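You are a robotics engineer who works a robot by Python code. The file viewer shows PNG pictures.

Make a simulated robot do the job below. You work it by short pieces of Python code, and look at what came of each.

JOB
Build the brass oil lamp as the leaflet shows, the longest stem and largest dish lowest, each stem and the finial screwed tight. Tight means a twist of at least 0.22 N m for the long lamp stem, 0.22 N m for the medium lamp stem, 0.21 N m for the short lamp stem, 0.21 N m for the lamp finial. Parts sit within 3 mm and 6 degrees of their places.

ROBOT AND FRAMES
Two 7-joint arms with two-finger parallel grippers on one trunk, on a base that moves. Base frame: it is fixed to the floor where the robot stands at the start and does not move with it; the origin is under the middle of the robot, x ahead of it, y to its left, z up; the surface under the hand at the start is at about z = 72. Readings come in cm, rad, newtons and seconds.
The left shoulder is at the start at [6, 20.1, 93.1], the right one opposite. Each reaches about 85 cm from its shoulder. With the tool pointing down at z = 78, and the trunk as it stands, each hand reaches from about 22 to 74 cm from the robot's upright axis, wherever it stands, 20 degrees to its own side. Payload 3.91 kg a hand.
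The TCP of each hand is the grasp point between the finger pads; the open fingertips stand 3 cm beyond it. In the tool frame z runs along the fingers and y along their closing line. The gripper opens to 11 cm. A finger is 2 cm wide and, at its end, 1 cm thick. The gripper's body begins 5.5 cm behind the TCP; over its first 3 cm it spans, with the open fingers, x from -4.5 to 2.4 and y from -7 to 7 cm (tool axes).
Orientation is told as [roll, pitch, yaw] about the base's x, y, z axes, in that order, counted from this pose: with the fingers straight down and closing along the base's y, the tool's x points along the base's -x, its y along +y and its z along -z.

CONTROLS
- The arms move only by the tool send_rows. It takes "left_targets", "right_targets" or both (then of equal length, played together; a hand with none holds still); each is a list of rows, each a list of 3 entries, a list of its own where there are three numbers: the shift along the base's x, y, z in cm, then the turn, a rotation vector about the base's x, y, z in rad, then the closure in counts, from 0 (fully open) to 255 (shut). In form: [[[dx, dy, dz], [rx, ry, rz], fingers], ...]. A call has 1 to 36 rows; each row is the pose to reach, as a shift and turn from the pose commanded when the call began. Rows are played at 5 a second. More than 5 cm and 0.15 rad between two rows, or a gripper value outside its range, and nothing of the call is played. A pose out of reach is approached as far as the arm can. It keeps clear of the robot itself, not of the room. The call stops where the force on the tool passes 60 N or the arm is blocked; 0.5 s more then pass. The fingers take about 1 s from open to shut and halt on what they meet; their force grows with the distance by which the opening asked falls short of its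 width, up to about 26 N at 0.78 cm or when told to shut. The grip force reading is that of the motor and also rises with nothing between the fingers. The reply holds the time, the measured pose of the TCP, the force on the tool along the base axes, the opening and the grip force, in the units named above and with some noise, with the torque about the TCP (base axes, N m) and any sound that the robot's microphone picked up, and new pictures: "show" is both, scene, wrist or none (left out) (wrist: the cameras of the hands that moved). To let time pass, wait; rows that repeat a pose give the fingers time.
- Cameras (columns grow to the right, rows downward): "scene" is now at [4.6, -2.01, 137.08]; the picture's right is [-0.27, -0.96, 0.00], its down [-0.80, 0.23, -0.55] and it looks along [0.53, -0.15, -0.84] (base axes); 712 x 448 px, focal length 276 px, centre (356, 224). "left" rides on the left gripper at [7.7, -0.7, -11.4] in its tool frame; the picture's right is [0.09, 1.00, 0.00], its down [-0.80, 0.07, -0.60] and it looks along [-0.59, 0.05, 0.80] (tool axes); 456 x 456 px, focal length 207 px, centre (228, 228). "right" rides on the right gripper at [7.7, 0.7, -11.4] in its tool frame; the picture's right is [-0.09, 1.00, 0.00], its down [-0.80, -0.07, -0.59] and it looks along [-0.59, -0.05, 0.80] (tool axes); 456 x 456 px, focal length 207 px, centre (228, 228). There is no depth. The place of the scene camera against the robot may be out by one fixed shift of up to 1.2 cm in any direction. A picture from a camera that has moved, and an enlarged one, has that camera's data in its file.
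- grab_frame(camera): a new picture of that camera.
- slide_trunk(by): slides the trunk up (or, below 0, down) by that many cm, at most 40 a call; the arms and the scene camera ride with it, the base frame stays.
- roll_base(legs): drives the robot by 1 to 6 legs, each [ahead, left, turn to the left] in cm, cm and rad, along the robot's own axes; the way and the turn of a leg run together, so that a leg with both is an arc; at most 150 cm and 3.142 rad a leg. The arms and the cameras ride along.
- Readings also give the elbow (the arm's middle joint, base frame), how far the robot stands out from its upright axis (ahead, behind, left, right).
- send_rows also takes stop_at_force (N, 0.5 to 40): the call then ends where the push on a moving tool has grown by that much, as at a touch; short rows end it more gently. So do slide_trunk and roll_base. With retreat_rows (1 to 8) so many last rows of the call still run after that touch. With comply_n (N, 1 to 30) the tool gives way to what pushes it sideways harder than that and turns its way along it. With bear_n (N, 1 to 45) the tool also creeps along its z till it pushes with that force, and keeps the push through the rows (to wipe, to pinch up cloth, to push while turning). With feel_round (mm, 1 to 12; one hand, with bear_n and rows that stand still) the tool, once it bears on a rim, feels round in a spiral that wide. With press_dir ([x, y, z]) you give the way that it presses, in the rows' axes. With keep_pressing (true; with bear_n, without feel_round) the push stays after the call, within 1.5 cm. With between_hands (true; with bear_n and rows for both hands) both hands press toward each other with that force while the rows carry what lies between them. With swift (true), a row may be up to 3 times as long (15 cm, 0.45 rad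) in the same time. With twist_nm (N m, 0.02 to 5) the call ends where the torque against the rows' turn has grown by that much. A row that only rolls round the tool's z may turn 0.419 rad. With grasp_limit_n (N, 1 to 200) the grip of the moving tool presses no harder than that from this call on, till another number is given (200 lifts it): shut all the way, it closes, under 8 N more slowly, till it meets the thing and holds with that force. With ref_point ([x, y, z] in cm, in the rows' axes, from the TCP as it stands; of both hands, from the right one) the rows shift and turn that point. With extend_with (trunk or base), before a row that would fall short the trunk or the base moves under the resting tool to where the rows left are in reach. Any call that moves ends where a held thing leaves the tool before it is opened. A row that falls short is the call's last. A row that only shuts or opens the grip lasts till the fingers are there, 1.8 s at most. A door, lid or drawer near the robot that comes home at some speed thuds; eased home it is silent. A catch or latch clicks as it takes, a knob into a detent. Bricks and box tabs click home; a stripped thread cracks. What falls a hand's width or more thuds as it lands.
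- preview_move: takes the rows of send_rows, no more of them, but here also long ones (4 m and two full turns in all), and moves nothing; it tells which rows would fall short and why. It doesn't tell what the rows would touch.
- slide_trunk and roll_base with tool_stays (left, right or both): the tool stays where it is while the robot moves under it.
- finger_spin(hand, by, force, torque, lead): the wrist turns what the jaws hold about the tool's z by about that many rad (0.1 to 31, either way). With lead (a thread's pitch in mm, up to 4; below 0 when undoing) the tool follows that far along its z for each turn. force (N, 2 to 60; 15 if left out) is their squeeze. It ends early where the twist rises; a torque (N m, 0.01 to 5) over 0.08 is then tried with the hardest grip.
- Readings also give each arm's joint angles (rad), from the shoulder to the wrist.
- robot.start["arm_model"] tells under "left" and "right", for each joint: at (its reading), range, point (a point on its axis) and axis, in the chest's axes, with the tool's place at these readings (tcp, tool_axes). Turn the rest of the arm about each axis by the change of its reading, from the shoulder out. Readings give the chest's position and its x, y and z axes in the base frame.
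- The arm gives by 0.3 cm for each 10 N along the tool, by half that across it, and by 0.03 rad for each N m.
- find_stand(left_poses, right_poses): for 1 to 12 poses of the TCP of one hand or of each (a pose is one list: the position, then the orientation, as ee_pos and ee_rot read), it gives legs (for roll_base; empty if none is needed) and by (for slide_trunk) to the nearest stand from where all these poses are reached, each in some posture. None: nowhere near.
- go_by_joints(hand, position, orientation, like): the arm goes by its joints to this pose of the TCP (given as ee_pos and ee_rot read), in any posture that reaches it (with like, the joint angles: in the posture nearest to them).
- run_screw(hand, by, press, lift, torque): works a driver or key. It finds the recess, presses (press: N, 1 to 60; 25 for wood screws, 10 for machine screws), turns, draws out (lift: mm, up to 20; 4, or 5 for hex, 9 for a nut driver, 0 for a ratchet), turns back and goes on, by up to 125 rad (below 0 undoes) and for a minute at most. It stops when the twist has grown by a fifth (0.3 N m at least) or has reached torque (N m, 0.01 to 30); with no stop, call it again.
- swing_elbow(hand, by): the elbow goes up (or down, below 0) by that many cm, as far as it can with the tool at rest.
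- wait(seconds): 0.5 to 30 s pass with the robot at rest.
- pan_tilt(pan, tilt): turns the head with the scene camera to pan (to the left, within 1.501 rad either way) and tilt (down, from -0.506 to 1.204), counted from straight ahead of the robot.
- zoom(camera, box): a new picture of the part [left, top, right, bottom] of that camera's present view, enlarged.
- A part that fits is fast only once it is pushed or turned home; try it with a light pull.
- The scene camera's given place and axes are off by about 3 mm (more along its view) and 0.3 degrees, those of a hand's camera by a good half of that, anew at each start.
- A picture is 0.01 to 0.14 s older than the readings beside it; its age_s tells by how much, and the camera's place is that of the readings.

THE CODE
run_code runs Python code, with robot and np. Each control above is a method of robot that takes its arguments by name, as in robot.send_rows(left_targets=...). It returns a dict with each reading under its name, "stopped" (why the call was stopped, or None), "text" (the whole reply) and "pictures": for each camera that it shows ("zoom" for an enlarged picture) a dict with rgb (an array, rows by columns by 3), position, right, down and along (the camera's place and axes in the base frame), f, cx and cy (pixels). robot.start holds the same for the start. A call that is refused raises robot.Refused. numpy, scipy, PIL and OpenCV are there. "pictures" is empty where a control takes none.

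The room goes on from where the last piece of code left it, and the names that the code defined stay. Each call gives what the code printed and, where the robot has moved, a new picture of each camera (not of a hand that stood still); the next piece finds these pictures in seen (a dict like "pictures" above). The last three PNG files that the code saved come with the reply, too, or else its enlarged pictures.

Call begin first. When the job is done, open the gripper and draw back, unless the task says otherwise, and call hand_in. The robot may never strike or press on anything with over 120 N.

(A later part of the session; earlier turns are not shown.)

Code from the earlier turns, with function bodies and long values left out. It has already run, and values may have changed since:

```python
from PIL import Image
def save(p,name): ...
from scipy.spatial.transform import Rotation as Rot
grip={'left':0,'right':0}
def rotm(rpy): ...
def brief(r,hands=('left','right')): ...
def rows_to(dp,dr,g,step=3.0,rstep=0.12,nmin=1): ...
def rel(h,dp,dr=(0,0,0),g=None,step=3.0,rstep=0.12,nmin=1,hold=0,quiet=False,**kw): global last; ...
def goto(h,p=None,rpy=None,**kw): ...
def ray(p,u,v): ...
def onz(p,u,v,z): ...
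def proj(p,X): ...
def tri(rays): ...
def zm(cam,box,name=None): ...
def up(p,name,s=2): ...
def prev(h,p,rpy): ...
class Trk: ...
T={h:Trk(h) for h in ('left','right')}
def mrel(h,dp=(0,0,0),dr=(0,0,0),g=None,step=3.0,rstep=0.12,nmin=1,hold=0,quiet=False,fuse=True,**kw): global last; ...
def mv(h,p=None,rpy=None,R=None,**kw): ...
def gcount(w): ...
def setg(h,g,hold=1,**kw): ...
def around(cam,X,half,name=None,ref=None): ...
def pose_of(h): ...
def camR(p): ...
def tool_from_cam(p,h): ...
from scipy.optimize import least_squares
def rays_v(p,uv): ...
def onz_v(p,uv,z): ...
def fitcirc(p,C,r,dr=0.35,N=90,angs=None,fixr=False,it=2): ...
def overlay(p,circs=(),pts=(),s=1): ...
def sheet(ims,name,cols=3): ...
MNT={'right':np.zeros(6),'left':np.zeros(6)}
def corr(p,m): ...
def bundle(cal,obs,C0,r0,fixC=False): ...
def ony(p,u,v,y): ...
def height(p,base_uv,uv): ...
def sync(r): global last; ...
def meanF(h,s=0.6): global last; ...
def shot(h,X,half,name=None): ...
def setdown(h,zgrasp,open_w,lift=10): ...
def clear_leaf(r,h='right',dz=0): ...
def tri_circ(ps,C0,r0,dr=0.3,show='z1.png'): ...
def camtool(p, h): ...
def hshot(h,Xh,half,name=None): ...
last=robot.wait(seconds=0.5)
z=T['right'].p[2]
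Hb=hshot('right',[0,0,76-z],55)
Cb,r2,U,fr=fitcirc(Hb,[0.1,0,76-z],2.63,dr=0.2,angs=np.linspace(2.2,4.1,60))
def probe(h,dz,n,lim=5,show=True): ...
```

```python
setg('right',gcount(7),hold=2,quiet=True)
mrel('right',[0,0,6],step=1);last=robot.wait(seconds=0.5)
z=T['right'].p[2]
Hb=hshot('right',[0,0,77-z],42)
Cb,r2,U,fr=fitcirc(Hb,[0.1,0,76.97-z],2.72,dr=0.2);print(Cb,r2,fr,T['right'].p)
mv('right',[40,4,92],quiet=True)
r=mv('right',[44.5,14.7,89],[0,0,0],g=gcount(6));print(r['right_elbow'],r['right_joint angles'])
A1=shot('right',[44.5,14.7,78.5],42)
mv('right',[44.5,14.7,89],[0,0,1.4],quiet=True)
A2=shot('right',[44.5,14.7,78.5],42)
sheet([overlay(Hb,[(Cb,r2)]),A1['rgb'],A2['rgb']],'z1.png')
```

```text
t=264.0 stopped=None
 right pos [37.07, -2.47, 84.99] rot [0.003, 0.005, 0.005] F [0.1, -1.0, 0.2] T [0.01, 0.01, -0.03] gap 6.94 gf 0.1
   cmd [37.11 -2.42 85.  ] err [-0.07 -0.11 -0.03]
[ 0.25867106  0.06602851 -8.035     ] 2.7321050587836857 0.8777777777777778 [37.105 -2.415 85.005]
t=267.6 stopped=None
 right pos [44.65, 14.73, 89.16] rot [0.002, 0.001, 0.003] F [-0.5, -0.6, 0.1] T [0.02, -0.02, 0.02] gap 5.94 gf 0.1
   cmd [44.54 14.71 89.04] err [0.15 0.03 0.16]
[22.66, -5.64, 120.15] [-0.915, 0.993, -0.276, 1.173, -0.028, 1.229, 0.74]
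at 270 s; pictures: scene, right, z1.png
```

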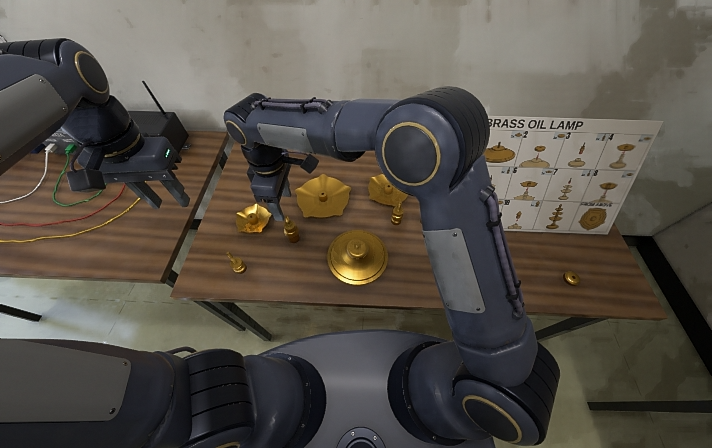

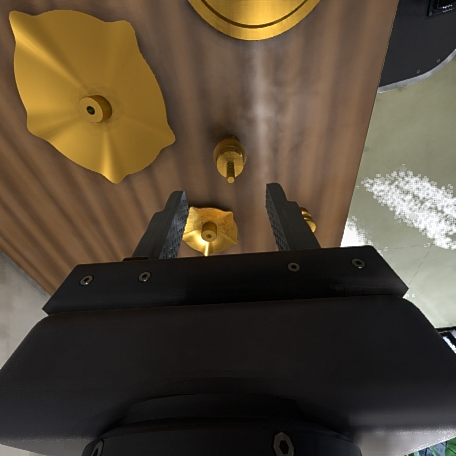

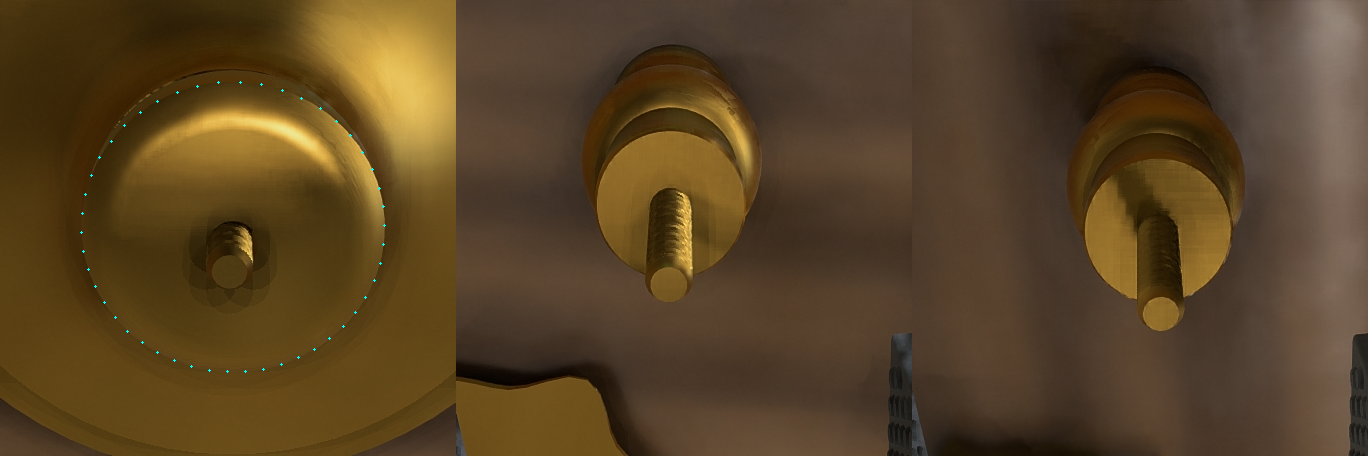

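```python
Xs,e=tri([ray(A1,669-456,284.5),ray(A2,1161-912,314)]);print(Xs,e)
print(tri_circ([A1,A2],[Xs[0],Xs[1],78.6],1.46,dr=0.2))
# side profile through the left camera
Lw=corr(robot.grab_frame(camera='left')['pictures']['left'],MNT['left'])
mv('right',[44.5,14.7,89],[0,0,0],quiet=True)
mv('right',[36,14.7,86],[0,-0.6,0],quiet=True,stop_at_force=5)
A3=shot('right',[Xs[0],Xs[1],77.5],50)
im=overlay(A3,pts=[[Xs[0],Xs[1]+2.4,z] for z in range(72,84)],s=2)
Image.fromarray(im).save('z2.png')
```

```text
[43.91632146 14.65951675 82.95692648] [0.071302079128205, 0.07130207912820785]
  view [44.03 14.61 78.6 ] 1.447 0.76
  view [44.02 14.9  78.6 ] 1.448 0.86
(array([43.91811713, 14.65955582, 79.15154726]), np.float64(1.4153018838484546), np.float64(0.053680740861307384))
at 277 s; pictures: scene, right, z1.png, z2.png
```

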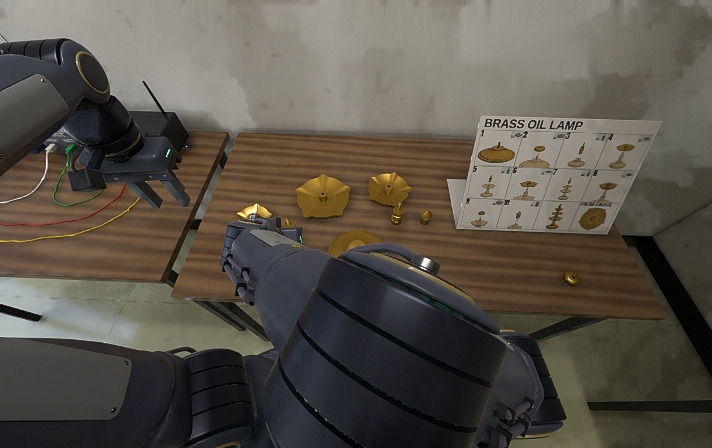

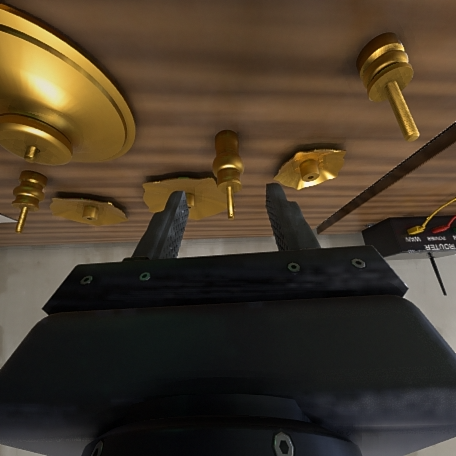

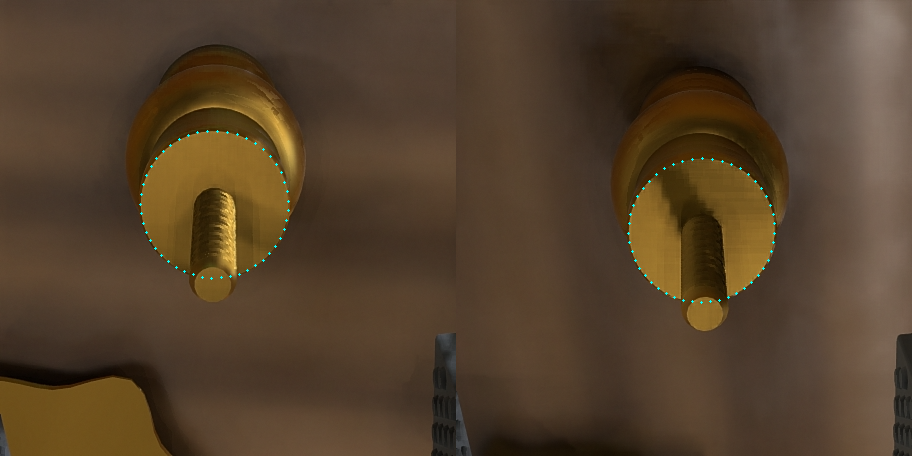

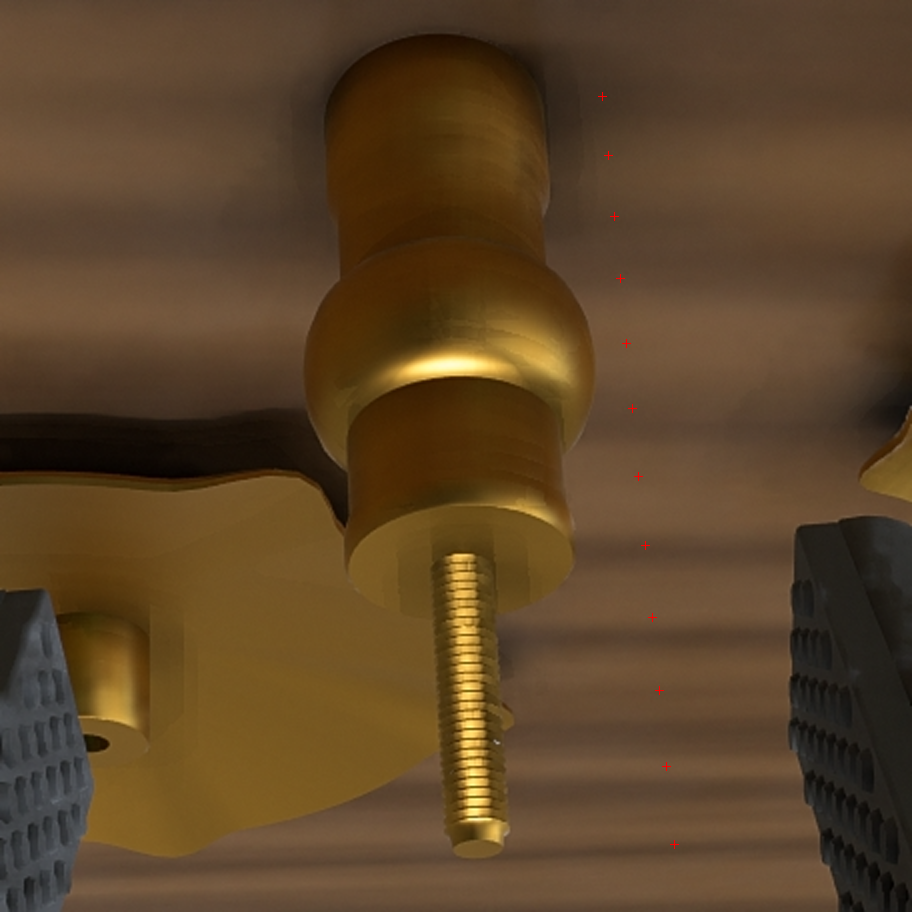

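```python
mv('right',[40,14.7,89],[0,0,0],quiet=True)
mv('right',[43.92,14.66,88],[0,0,0],g=gcount(5.6),quiet=True)
r=mv('right',[43.92,14.66,78.2],step=0.6,stop_at_force=4)
last=robot.wait(seconds=0.5)
Ha=hshot('right',[0,0,-2],48)
setg('right',255,hold=3)
mrel('right',[0,0,4],step=1);print(meanF('right'))
Hb=hshot('right',[0,0,-2],48)
ims=[]
for H in (Ha,Hb):
    C,r_,U,fr=fitcirc(H,[0,0,0.85],1.42,dr=0.25);print(C,r_,fr)
    ims.append(overlay(H,[(C,r_),([C[0],C[1],-6.15],1.55)]))
sheet(ims,'z1.png')
```

```text
t=284.9 stopped=None
 right pos [43.91, 14.72, 78.38] rot [0.003, 0.0, -0.001] F [1.1, 0.1, 0.4] T [0.0, 0.0, -0.02] gap 5.62 gf 0.0
   cmd [43.92 14.67 78.22] err [-0.01  0.06  0.18]
t=286.8 stopped=None
 right pos [43.91, 14.73, 78.4] rot [-0.003, -0.004, -0.001] F [-1.0, 1.2, 0.6] T [-0.01, 0.06, 0.0] gap 3.7 gf 25.9
   cmd [43.92 14.67 78.22] err [-0.01  0.06  0.18]
t=288.0 stopped=None
 right pos [43.83, 14.66, 82.38] rot [-0.003, -0.005, -0.001] F [-0.1, -0.3, -3.9] T [-0.04, 0.02, -0.03] gap 3.7 gf 25.5
   cmd [43.91 14.67 82.23] err [-0.09 -0.01  0.16]
[-0.06 -0.26 -4.43]
[0.15818661 0.05675466 0.85      ] 1.4010744897959408 0.6666666666666666
[0.1147664  0.02606273 0.85      ] 1.3949162422633479 0.6333333333333333
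at 289 s; pictures: scene, right, z1.png
```

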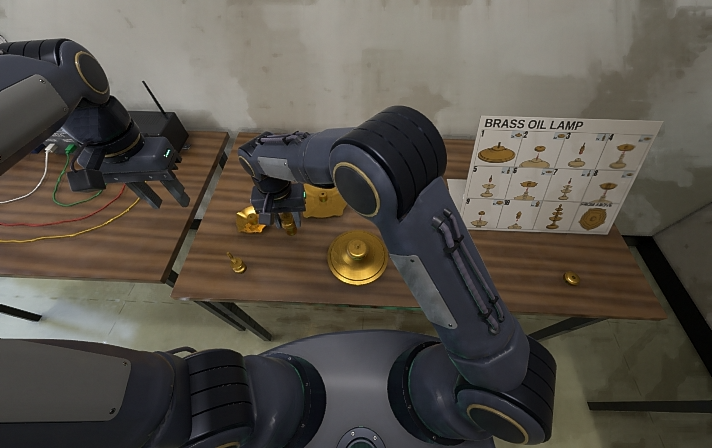

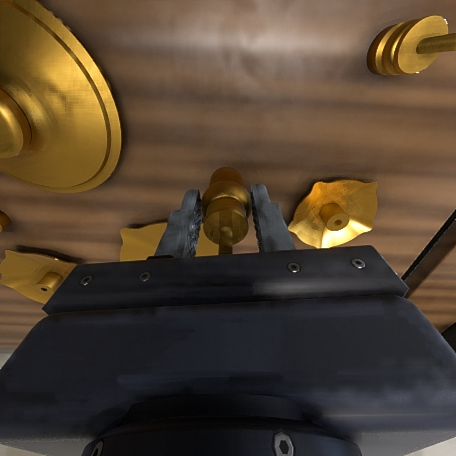

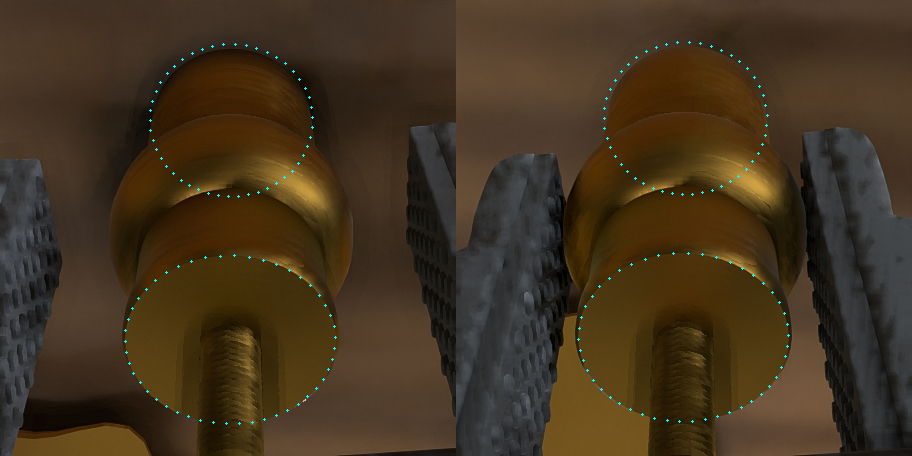

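```python
mv('right',[None,None,88],quiet=True)
mv('right',[37.2,-2.4,88],[0,0,0],step=2,quiet=True)
mv('right',[37.2,-2.4,85.6],[0,0,0],step=1);last=robot.wait(seconds=0.5)
def axis_in_hand(h,zc,rad,half=45,dr=0.25,angs=None,name='z1.png',g=(0.15,0.03)):
    z=T[h].p[2]
    H=hshot(h,[0,0,zc-z],half)
    C,r_,U,fr=fitcirc(H,[g[0],g[1],zc-z],rad,dr=dr,angs=angs)
    E=onz_v(H,U,zc-z); c=least_squares(lambda x:np.linalg.norm(E[:,:2]-x,axis=1)-rad,C[:2]).x
    print('free',C.round(3),round(r_,3),round(fr,2),'fixed r',c.round(3),'rot',last[h+'_ee_rot'])
    Image.fromarray(overlay(H,[(C,r_)],s=2)).save(name)
    return c
c=axis_in_hand('right',76.97,2.73,angs=np.linspace(1.5,4.8,70))
print(last['right_joint angles'])
```

```text
t=293.0 stopped=None
 right pos [37.1, -2.43, 85.68] rot [-0.001, -0.005, -0.001] F [0.3, 0.0, -4.7] T [-0.02, 0.01, -0.03] gap 3.7 gf 25.8
   cmd [37.2 -2.4 85.6] err [-0.1  -0.03  0.08]
free [ 0.083  0.01  -8.63 ] 2.716 0.77 fixed r [0.099 0.01 ] rot [-0.001, -0.005, -0.001]
[-0.848, 0.585, -0.344, 1.904, -0.154, 0.866, 0.649]
at 293 s; pictures: scene, right, z1.png
```

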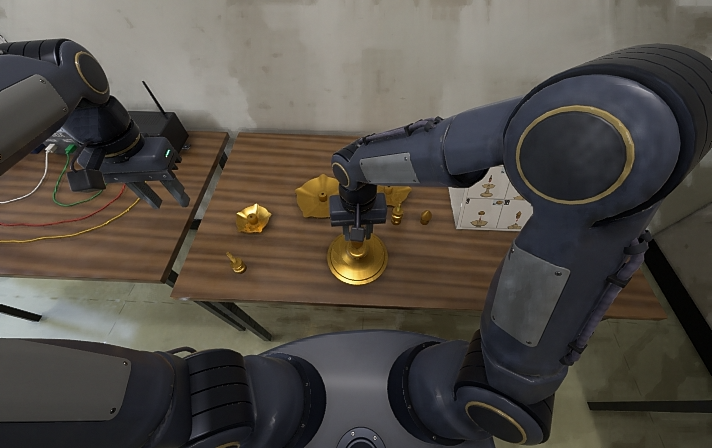

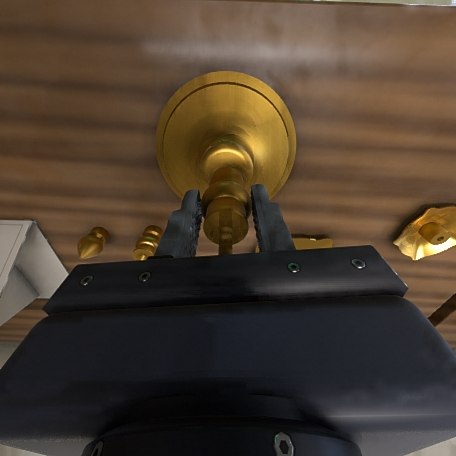

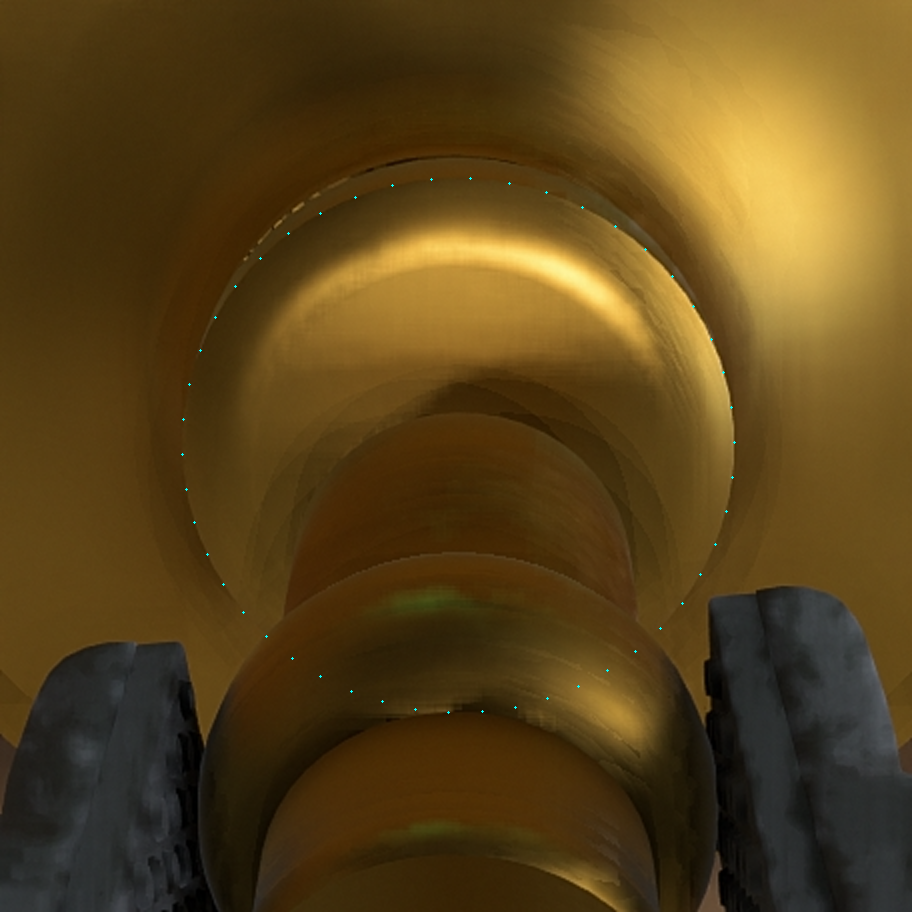

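```python
mrel('right',[0,0,-0.6],step=0.2,stop_at_force=4,fuse=False,quiet=True)
probe('right',-0.12,14,lim=0.5)
c=axis_in_hand('right',76.97,2.73,angs=np.linspace(1.7,4.6,70))
```

```text
[37.2  -2.4  84.88] [37.2, -2.47, 85.04] [-0.01  0.08 -4.31] [-0.03, 0.04, -0.01]
[37.2  -2.4  84.76] [37.21, -2.43, 84.91] [ 0.18 -0.23 -4.56] [-0.01, -0.02, 0.05]
[37.2  -2.4  84.64] [37.27, -2.36, 84.72] [ 0.19 -0.26 -4.33] [0.01, 0.01, 0.01]
[37.2  -2.4  84.52] [37.1, -2.46, 84.67] [-0.32  0.16 -4.64] [0.04, 0.07, 0.01]
[37.2 -2.4 84.4] [37.17, -2.42, 84.57] [-0.2  -0.38 -4.44] [0.02, 0.02, -0.01]
[37.2  -2.4  84.28] [37.16, -2.51, 84.56] [-0.68 -0.04 -4.22] [0.0, 0.06, 0.01]
[37.2  -2.4  84.16] [37.15, -2.45, 84.28] [ 0.15  0.19 -4.58] [0.04, 0.02, -0.02]
[37.2  -2.4  84.04] [37.19, -2.36, 84.25] [-0.02 -0.19 -4.07] [-0.01, 0.02, 0.03]
[37.2  -2.4  83.92] [37.06, -2.49, 84.16] [-2.28 -1.35 -1.2 ] [-0.02, 0.06, 0.02]
free [-0.148  0.104 -6.95 ] 2.591 0.51 fixed r [0.016 0.119] rot [-0.003, -0.004, -0.001]
at 303 s; pictures: scene, right, z1.png
```

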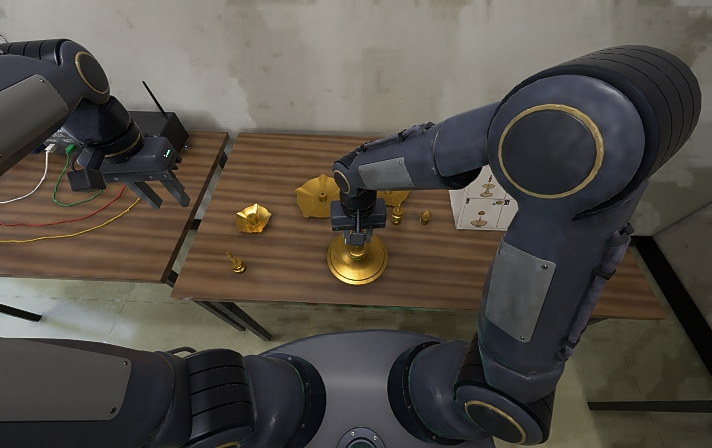

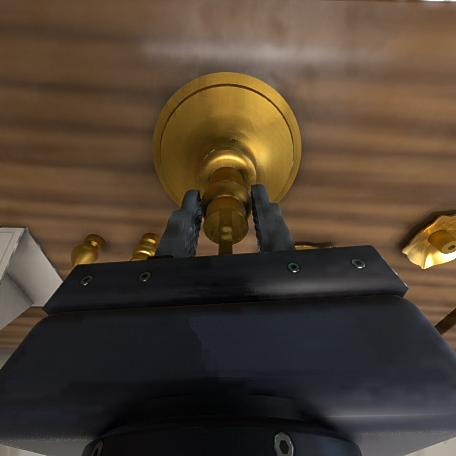

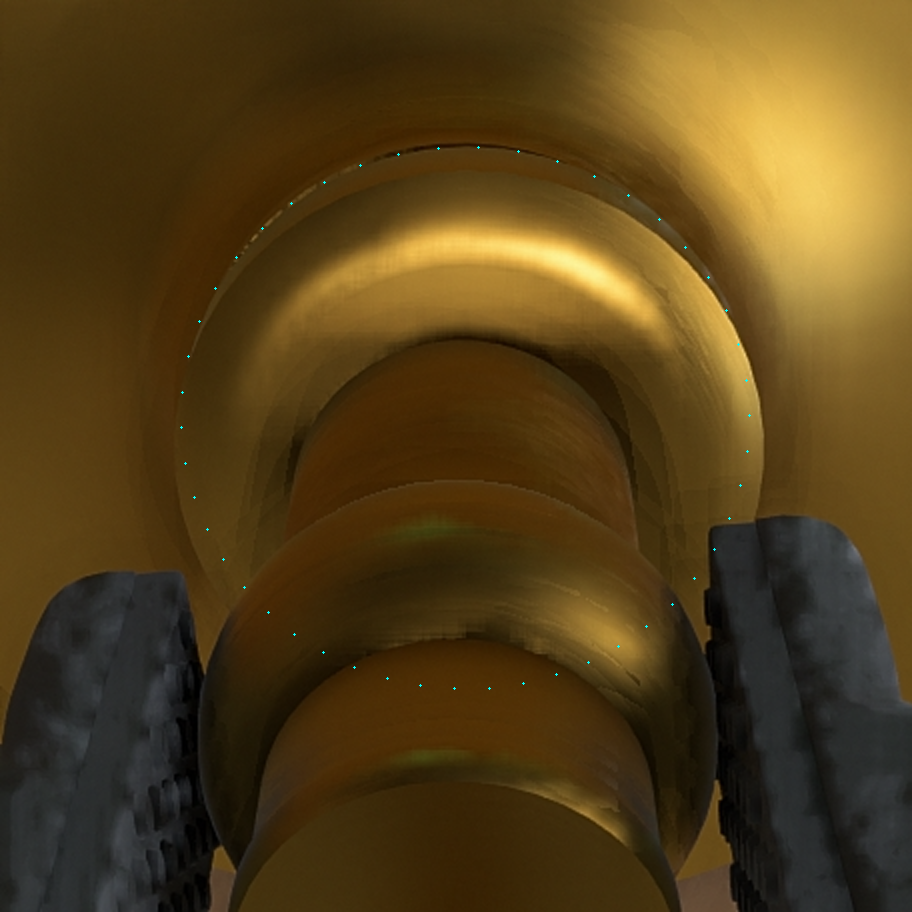

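```python
mrel('right',[-0.04,-0.02,-0.08],fuse=False,quiet=True);print(meanF('right'))
for i in range(4):
    r=mrel('right',[0,0,-0.012],[0,0,-0.5],rstep=0.13,fuse=False,quiet=True,twist_nm=0.15)
    print(r['stopped'],r['right_ee_pos'],r['right_force'],r['right_torque'],r['right_joint angles'][6],meanF('right'))
    if r['stopped']: break
print(r['text'])
```

```text
[-2.8   0.56 -1.45]
None [37.02, -2.38, 84.16] [-2.8, 0.3, -2.1] [0.08, 0.04, 0.03] 1.051 [-2.56  0.98 -1.77]
None [37.2, -2.33, 84.18] [-0.5, 3.3, -2.5] [0.01, 0.1, 0.01] 1.452 [ 0.93  3.3  -2.87]
None [37.28, -2.2, 84.02] [3.2, 4.7, -3.8] [0.17, 0.02, 0.05] 1.843 [ 3.38  5.55 -3.3 ]
None [37.28, -2.25, 83.99] [5.5, 4.0, -3.3] [0.12, 0.06, 0.04] 2.204 [ 5.75  4.75 -3.7 ]
time: 310.7
left_ee_pos: [37.66, 31.77, 100.85]
left_ee_rot: [-0.002, 0.002, 0.001]
left_force: [-0.5, 0.3, 0.4]
left_torque: [0.02, -0.03, 0.01]
left_finger_gap: 3.95
left_gripper_force: 0.1
left_joint angles: [-1.182, 0.115, -1.344, 1.702, -0.237, 1.363, -0.112]
left_elbow: [7.44, 28.17, 127.95]
right_ee_pos: [37.28, -2.25, 83.99]
right_ee_rot: [-0.001, 0.003, -1.999]
right_force: [5.5, 4.0, -3.3]
right_torque: [0.12, 0.06, 0.04]
right_finger_gap: 3.7
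right_gripper_force: 26.0
right_joint angles: [-1.199, 0.789, -0.86, 1.916, 0.349, 0.846, 2.204]
right_elbow: [14.0, -7.17, 125.16]
right joints allow a turn about the tool's z of: [1.396, -6.283]
trunk travel left (down, up): [-39.6, 19.4]
robot x, y, heading: [-0.1, -0.15, -0.0]
stands out: [43.9, 28.7, 37.5, 29.1]
chest position: [-0.34, 0.18, 95.16]
chest axes: [[1.0, -0.0016, -0.002], [0.0016, 1.0, -0.0013], [0.002, 0.0013, 1.0]]
head pan, tilt: [-0.072, 0.99]
at 311 s; pictures: scene, right
```

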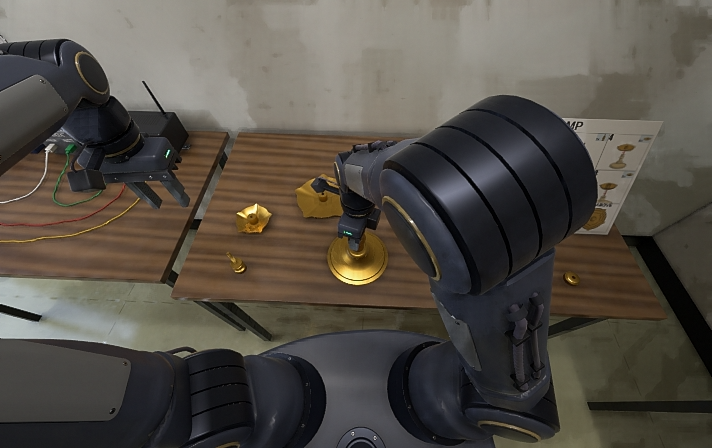

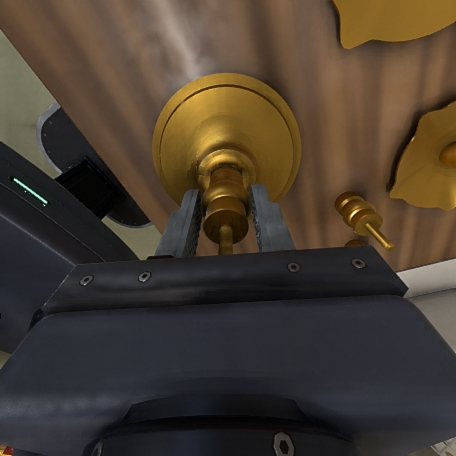

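```python
mrel('right',[0.09,0.07,0],fuse=False,quiet=True);print(meanF('right'),last['right_torque'])
mrel('right',[0,0,0.12],fuse=False,quiet=True);print(meanF('right'),last['right_ee_pos'])
mrel('right',[0,0,0.1],fuse=False,quiet=True);print(meanF('right'),last['right_ee_pos'])
mrel('right',[0,0,-0.24],fuse=False,quiet=True);print(meanF('right'),last['right_ee_pos'])
```

```text
[ 3.48  2.6  -2.97] [0.14, 0.07, 0.03]
[ 3.3   2.63 -5.32] [37.28, -2.25, 83.99]
[ 3.91  2.93 -8.44] [37.28, -2.25, 83.99]
[0.19 2.42 0.43] [37.28, -2.25, 83.99]
at 315 s; pictures: scene
```

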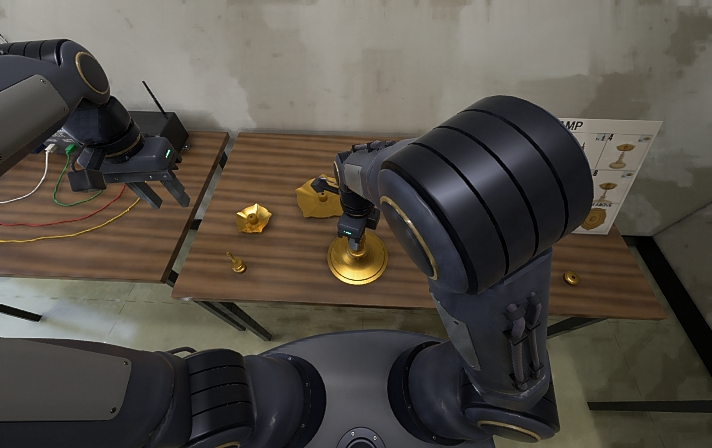

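```python
setg('right',gcount(4.8),hold=2,quiet=True)
mv('right',None,[0,0,0],rstep=0.3,quiet=True)
setg('right',255,hold=3,quiet=True);F=meanF('right');print(F,last['right_ee_pos'],T['right'].p)
r=robot.finger_spin(hand='right',by=12,lead=1.25,force=15);print(r['text']);sync(r)
```

```text
[ 0.49 -1.97 -0.09] [37.23, -2.33, 83.9] [37.25666667 -2.3525     83.7885    ]
time: 360.8
left_ee_pos: [37.55, 31.92, 101.0]
left_ee_rot: [-0.002, 0.002, 0.001]
left_force: [-0.6, -0.6, 0.0]
left_mean force: [0.03, 0.02, -0.02]
left_torque: [0.02, -0.02, 0.0]
left_finger_gap: 3.95
left_gripper_force: 0.1
left_joint angles: [-1.178, 0.117, -1.344, 1.7, -0.236, 1.361, -0.115]
left_elbow: [7.05, 28.42, 127.99]
right_ee_pos: [37.36, -2.43, 83.74]
right_ee_rot: [-0.012, 0.003, -2.589]
right_force: [-0.6, 0.0, 0.4]
right_mean force: [0.45, 0.08, -0.38]
right_torque: [0.02, 0.04, 0.01]
right_finger_gap: 5.73
right_gripper_force: 0.2
right_joint angles: [-1.234, 0.833, -0.932, 1.922, 0.447, 0.86, 2.704]
right_elbow: [13.62, -5.79, 124.85]
trunk travel left (down, up): [-39.6, 19.4]
robot x, y, heading: [-0.1, -0.14, -0.0]
stands out: [47.5, 28.7, 37.5, 29.0]
chest position: [-0.4, 0.08, 95.25]
chest axes: [[1.0, -0.0016, -0.0013], [0.0016, 1.0, -0.0009], [0.0013, 0.0009, 1.0]]
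head pan, tilt: [-0.072, 0.99]
fingers rolled: 12.008
strokes: 5
at 361 s; pictures: scene, right
```

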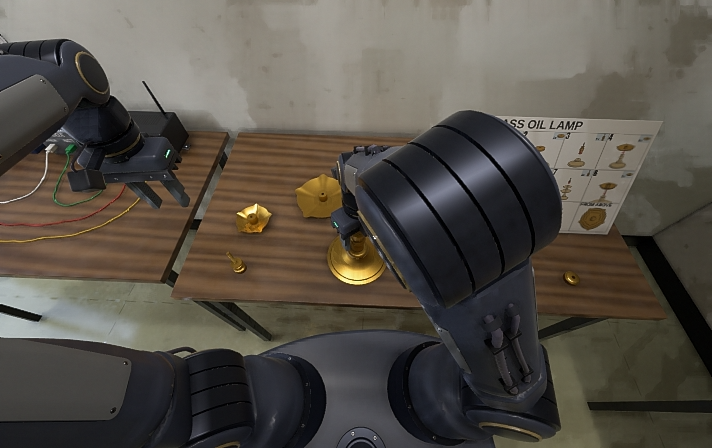

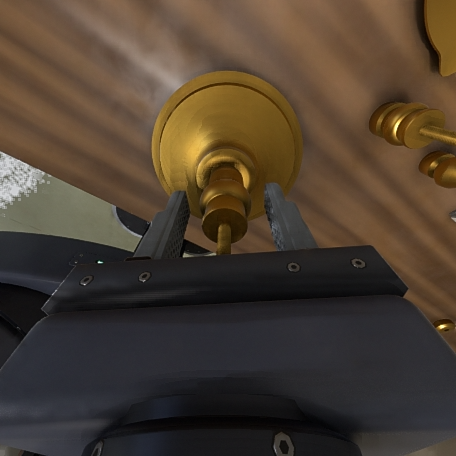

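```python
grip['right']=gcount(5.7)
mv('right',[37.28,-2.38,None],[0,0,0.6],rstep=0.3,quiet=True)
r=robot.finger_spin(hand='right',by=16,lead=1.25,force=15);sync(r);print(r['text'].split('head pan')[1]);brief(r,('right',))
grip['right']=gcount(5.7)
```

```text
>> right hand out of reach, approached as far as the arm can: row 4 (row 4: the arm would meet the other arm; short by 0.0 cm and 0.227 rad)
, tilt: [-0.072, 0.99]
fingers rolled: 6.301
strokes: 5
stopped: it turns too hard, or the strokes slip, at about 0.44 N m
t=405.8 stopped=it turns too hard, or the strokes slip, at about 0.44 N m
 right pos [37.13, -2.4, 83.74] rot [0.001, 0.011, -1.405] F [-0.8, -0.3, 0.4] T [0.03, -0.01, 0.02] gap 5.68 gf 0.1
at 406 s; pictures: scene, right
```

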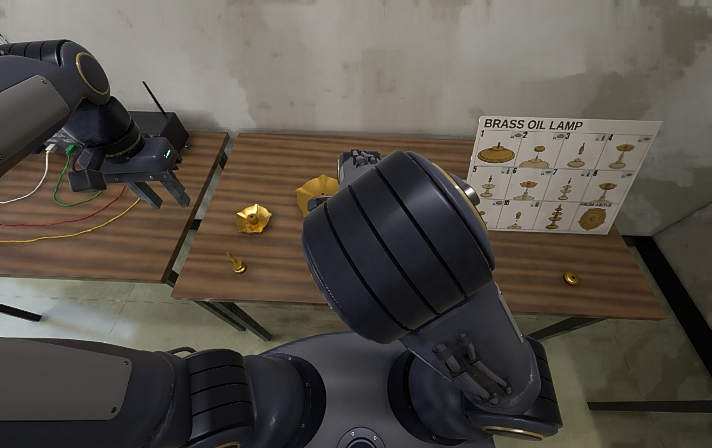

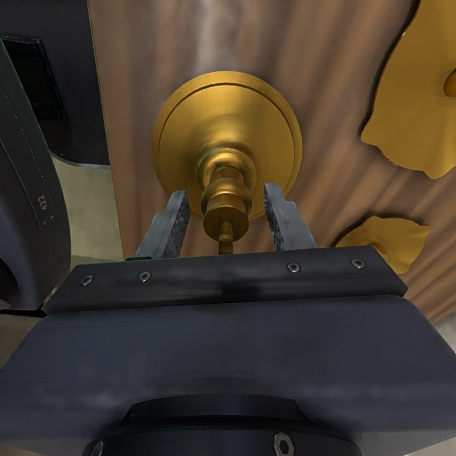

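```python
print(r['text']); print([k for k in r.keys()])
```

```text
time: 405.8
left_ee_pos: [37.55, 31.92, 101.0]
left_ee_rot: [-0.002, 0.002, 0.001]
left_force: [0.5, 0.2, 0.3]
left_mean force: [0.09, -0.05, -0.05]
left_torque: [0.0, 0.02, -0.01]
left_finger_gap: 3.95
left_gripper_force: 0.0
left_joint angles: [-1.176, 0.119, -1.344, 1.702, -0.234, 1.36, -0.117]
left_elbow: [7.14, 28.21, 128.43]
right_ee_pos: [37.13, -2.4, 83.74]
right_ee_rot: [0.001, 0.011, -1.405]
right_force: [-0.8, -0.3, 0.4]
right_mean force: [0.18, -0.03, -0.02]
right_torque: [0.03, -0.01, 0.02]
right_finger_gap: 5.68
right_gripper_force: 0.1
right_joint angles: [-1.314, 0.927, -1.07, 1.925, 0.606, 0.916, 1.386]
right_elbow: [12.6, -2.55, 123.27]
trunk travel left (down, up): [-39.7, 19.3]
robot x, y, heading: [-0.1, -0.14, -0.0]
stands out: [43.7, 28.7, 37.5, 28.9]
chest position: [-0.39, 0.08, 95.16]
chest axes: [[1.0, -0.0016, -0.0013], [0.0016, 1.0, -0.001], [0.0013, 0.001, 1.0]]
head pan, tilt: [-0.072, 0.99]
fingers rolled: 6.301
strokes: 5
stopped: it turns too hard, or the strokes slip, at about 0.44 N m
['stopped', 'text', 'time', 'left_ee_pos', 'left_ee_rot', 'left_force', 'left_mean force', 'left_torque', 'left_finger_gap', 'left_gripper_force', 'left_joint angles', 'left_elbow', 'right_ee_pos', 'right_ee_rot', 'right_force', 'right_mean force', 'right_torque', 'right_finger_gap', 'right_gripper_force', 'right_joint angles', 'right_elbow', 'trunk travel left (down, up)', 'robot x, y, heading', 'stands out', 'chest position', 'chest axes', 'head pan, tilt', 'fingers rolled', 'strokes', 'pictures']
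at 406 s; pictures: none, as the robot has not moved
```

```python
def yaw_of(h): return Rot.from_matrix(T[h].R).as_euler('xyz')[2]
def turn_to(h,yaw,p=None,**kw):
    # level the tool and roll to yaw without going the wrong way round
    d=yaw-yaw_of(h)
    if abs(d)>2.0: mrel(h,[0,0,0],[0,0,d/2],rstep=0.3,quiet=True)
    kw.setdefault('rstep',0.14);kw.setdefault('quiet',True)
    return mv(h,p,[0,0,yaw],**kw)
r=turn_to('right',1.2,[37.28,-2.38,83.6]);print(r['right_elbow'],r['right_joint angles'])
r=turn_to('right',0.3);print(r['right_elbow'],r['right_joint angles'])
def meanT(h,n=4):
    global last
    Ts=[];Fs=[]
    for i in range(n):
        r=robot.wait(seconds=0.5);last=r;Ts.append(r[h+'_torque']);Fs.append(r[h+'_mean force'])
    return np.mean(Ts,0),np.mean(Fs,0)
def twist_check(h,target=0.32,dth=0.01,n=25,lead=1.25):
    t0,F=meanT(h);print('start',t0.round(3),F.round(1),last[h+'_finger_gap'])
    for i in range(n):
        r=mrel(h,[0,0,-dth*lead/10/6.283],[0,0,-dth],fuse=False,quiet=True)
        t,F=meanT(h,2);print(i,round((i+1)*dth,3),'Tz',t[2].round(3),'F',F.round(1),'yaw',last[h+'_ee_rot'][2])
        if t[2]>=target or r['stopped']: break
    t,F=meanT(h,4);print('held',t.round(3))
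setg('right',255,hold=3,quiet=True)
twist_check('right',0.33,0.008,15)
```

```text
[18.68, -14.7, 125.99] [-0.88, 0.646, -0.414, 1.916, -0.079, 0.801, -0.618]
[16.32, -11.03, 125.79] [-1.049, 0.709, -0.646, 1.918, 0.138, 0.801, 0.091]
start [ 0.075  0.03  -0.02 ] [ 1.2 -2.6  0. ] 3.69
0 0.008 Tz -0.035 F [ 1.2 -2.6 -0.1] yaw 0.298
1 0.016 Tz 0.205 F [ 1.  -2.9  0.1] yaw 0.294
2 0.024 Tz 0.305 F [ 1.2 -3.   0. ] yaw 0.287
3 0.032 Tz 0.325 F [ 1.1 -2.6  0.2] yaw 0.279
4 0.04 Tz 0.305 F [ 1.3 -3.   0.2] yaw 0.272
5 0.048 Tz 0.335 F [ 1.1 -2.9 -0.2] yaw 0.266
held [-0.005 -0.018  0.225]
at 425 s; pictures: scene, right
```

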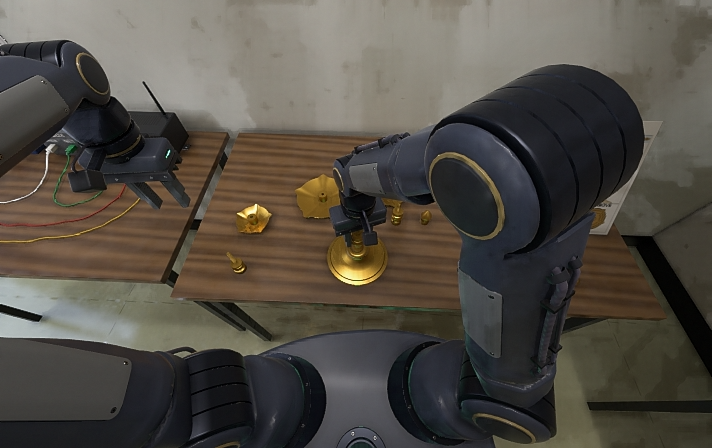

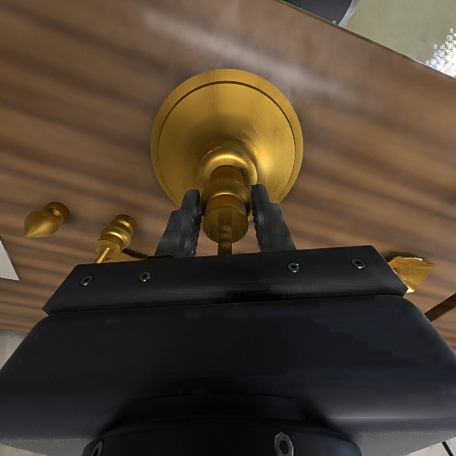

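```python
mrel('right',[0,0,0],[0,0,0.006],quiet=True,fuse=False)
setg('right',gcount(5.6),hold=2,quiet=True)
mrel('right',[0,0,13],step=1.5,quiet=True)
print(last['left_joint angles'])
prev('left',[37.3,17,87],[0,-0.9,-1.57])
r=mv('left',[37.3,24,98],[0,-0.5,-1.2],g=0);print(r['left_joint angles'],r['left_elbow'])
r=mv('left',[37.3,16,87],[0,-0.9,-1.57],step=2,stop_at_force=5);print(r['left_joint angles'],r['left_elbow'])
def upright(p): return np.ascontiguousarray(p['rgb'][::-1,::-1])
L1=shot('left',[37.3,-2.4,81],60)
L2=shot('left',[37.3,-2.4,77.5],38)
sheet([upright(L1),upright(L2)],'z1.png')
```

```text
[-1.176, 0.119, -1.344, 1.702, -0.234, 1.36, -0.117]
left [37.3, 17, 87] [0, -0.9, -1.57] -> every row is in reach
t=431.7 stopped=None
 left pos [37.33, 23.85, 97.78] rot [-0.002, -0.5, -1.199] F [-0.1, 0.3, -1.1] T [0.01, -0.01, -0.01] gap 10.95 gf 0.1
   cmd [37.32 23.92 97.89] err [ 0.03 -0.15 -0.22]
[-1.545, -0.503, -1.306, 1.929, -0.44, 1.175, -0.871] [5.29, 45.67, 117.61]
t=438.0 stopped=None
 left pos [37.34, 15.97, 87.25] rot [0.001, -0.9, -1.563] F [0.0, -0.7, -0.2] T [0.02, -0.01, 0.01] gap 10.95 gf 0.1
   cmd [37.31 15.99 87.08] err [ 0.04 -0.03  0.25]
[-1.852, -0.988, -1.67, 2.04, -0.539, 0.958, -1.176] [13.29, 52.23, 103.2]
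at 438 s; pictures: scene, right, left, z1.png
```

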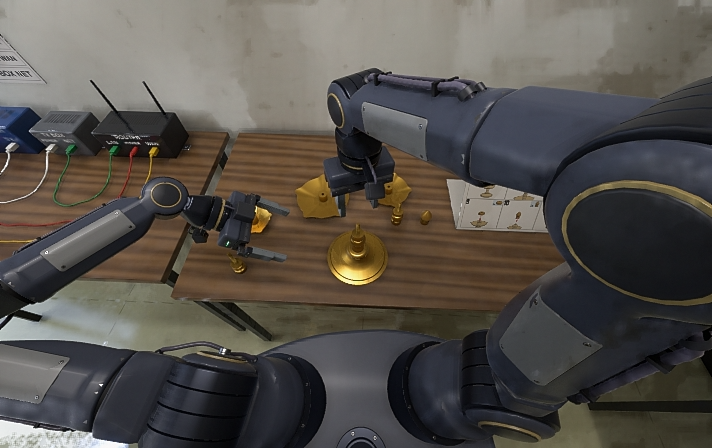

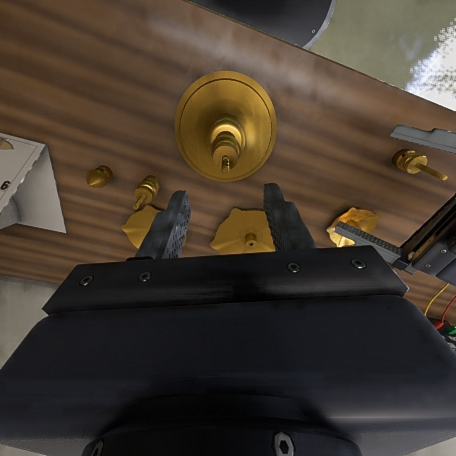

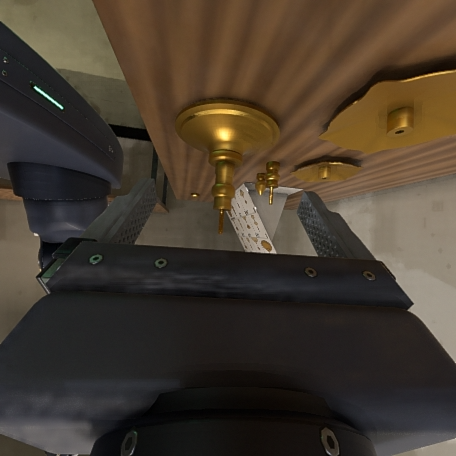

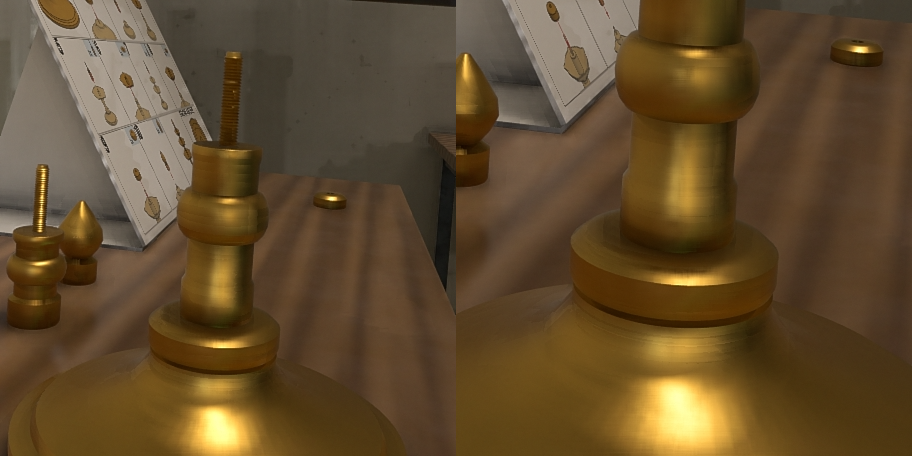

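```python
turn_to('right',0,[37.25,-2.38,93.5]);last=robot.wait(seconds=0.5);brief(last,('right',));print(T['right'].p)
c=axis_in_hand('right',84.4,1.41,half=38,dr=0.2)
print('world',T['right'].p[:2]+c)
Rv=shot('right',[37.3,-2.4,86],38); Lv=shot('left',[37.3,-2.4,86],38)
sheet([Rv['rgb'],Lv['rgb']],'z2.png')
mv('right',[57.5,6.45,93.5],step=2.5,quiet=True)
mv('right',[57.5,6.45,83],step=2.5,g=gcount(4));last=robot.wait(seconds=0.5)
c=axis_in_hand('right',74.6,1.215,half=38,dr=0.4,name='z3.png',g=(0,0))
```

```text
t=439.4 stopped=None
 right pos [37.29, -2.49, 93.45] rot [0.003, 0.003, -0.002] F [-0.4, 0.1, 0.2] T [0.01, -0.01, -0.02] gap 5.64 gf 0.1
[37.25666667 -2.40166667 93.49      ]
free [-5.20e-02 -9.00e-03 -9.09e+00] 1.423 0.7 fixed r [-0.061 -0.006] rot [0.003, 0.003, -0.002]
world [37.19559273 -2.40739246]
t=443.0 stopped=None
 right pos [57.49, 6.53, 83.15] rot [0.001, 0.005, -0.002] F [0.9, 0.0, -0.3] T [-0.01, -0.01, 0.01] gap 4.06 gf 0.0
   cmd [57.5   6.46 83.02] err [-0.01  0.08  0.15]
free [-0.03  -0.088 -8.419] 1.211 0.96 fixed r [-0.03  -0.088] rot [-0.001, 0.006, -0.004]
at 443 s; pictures: scene, right, z1.png, z2.png, z3.png
```

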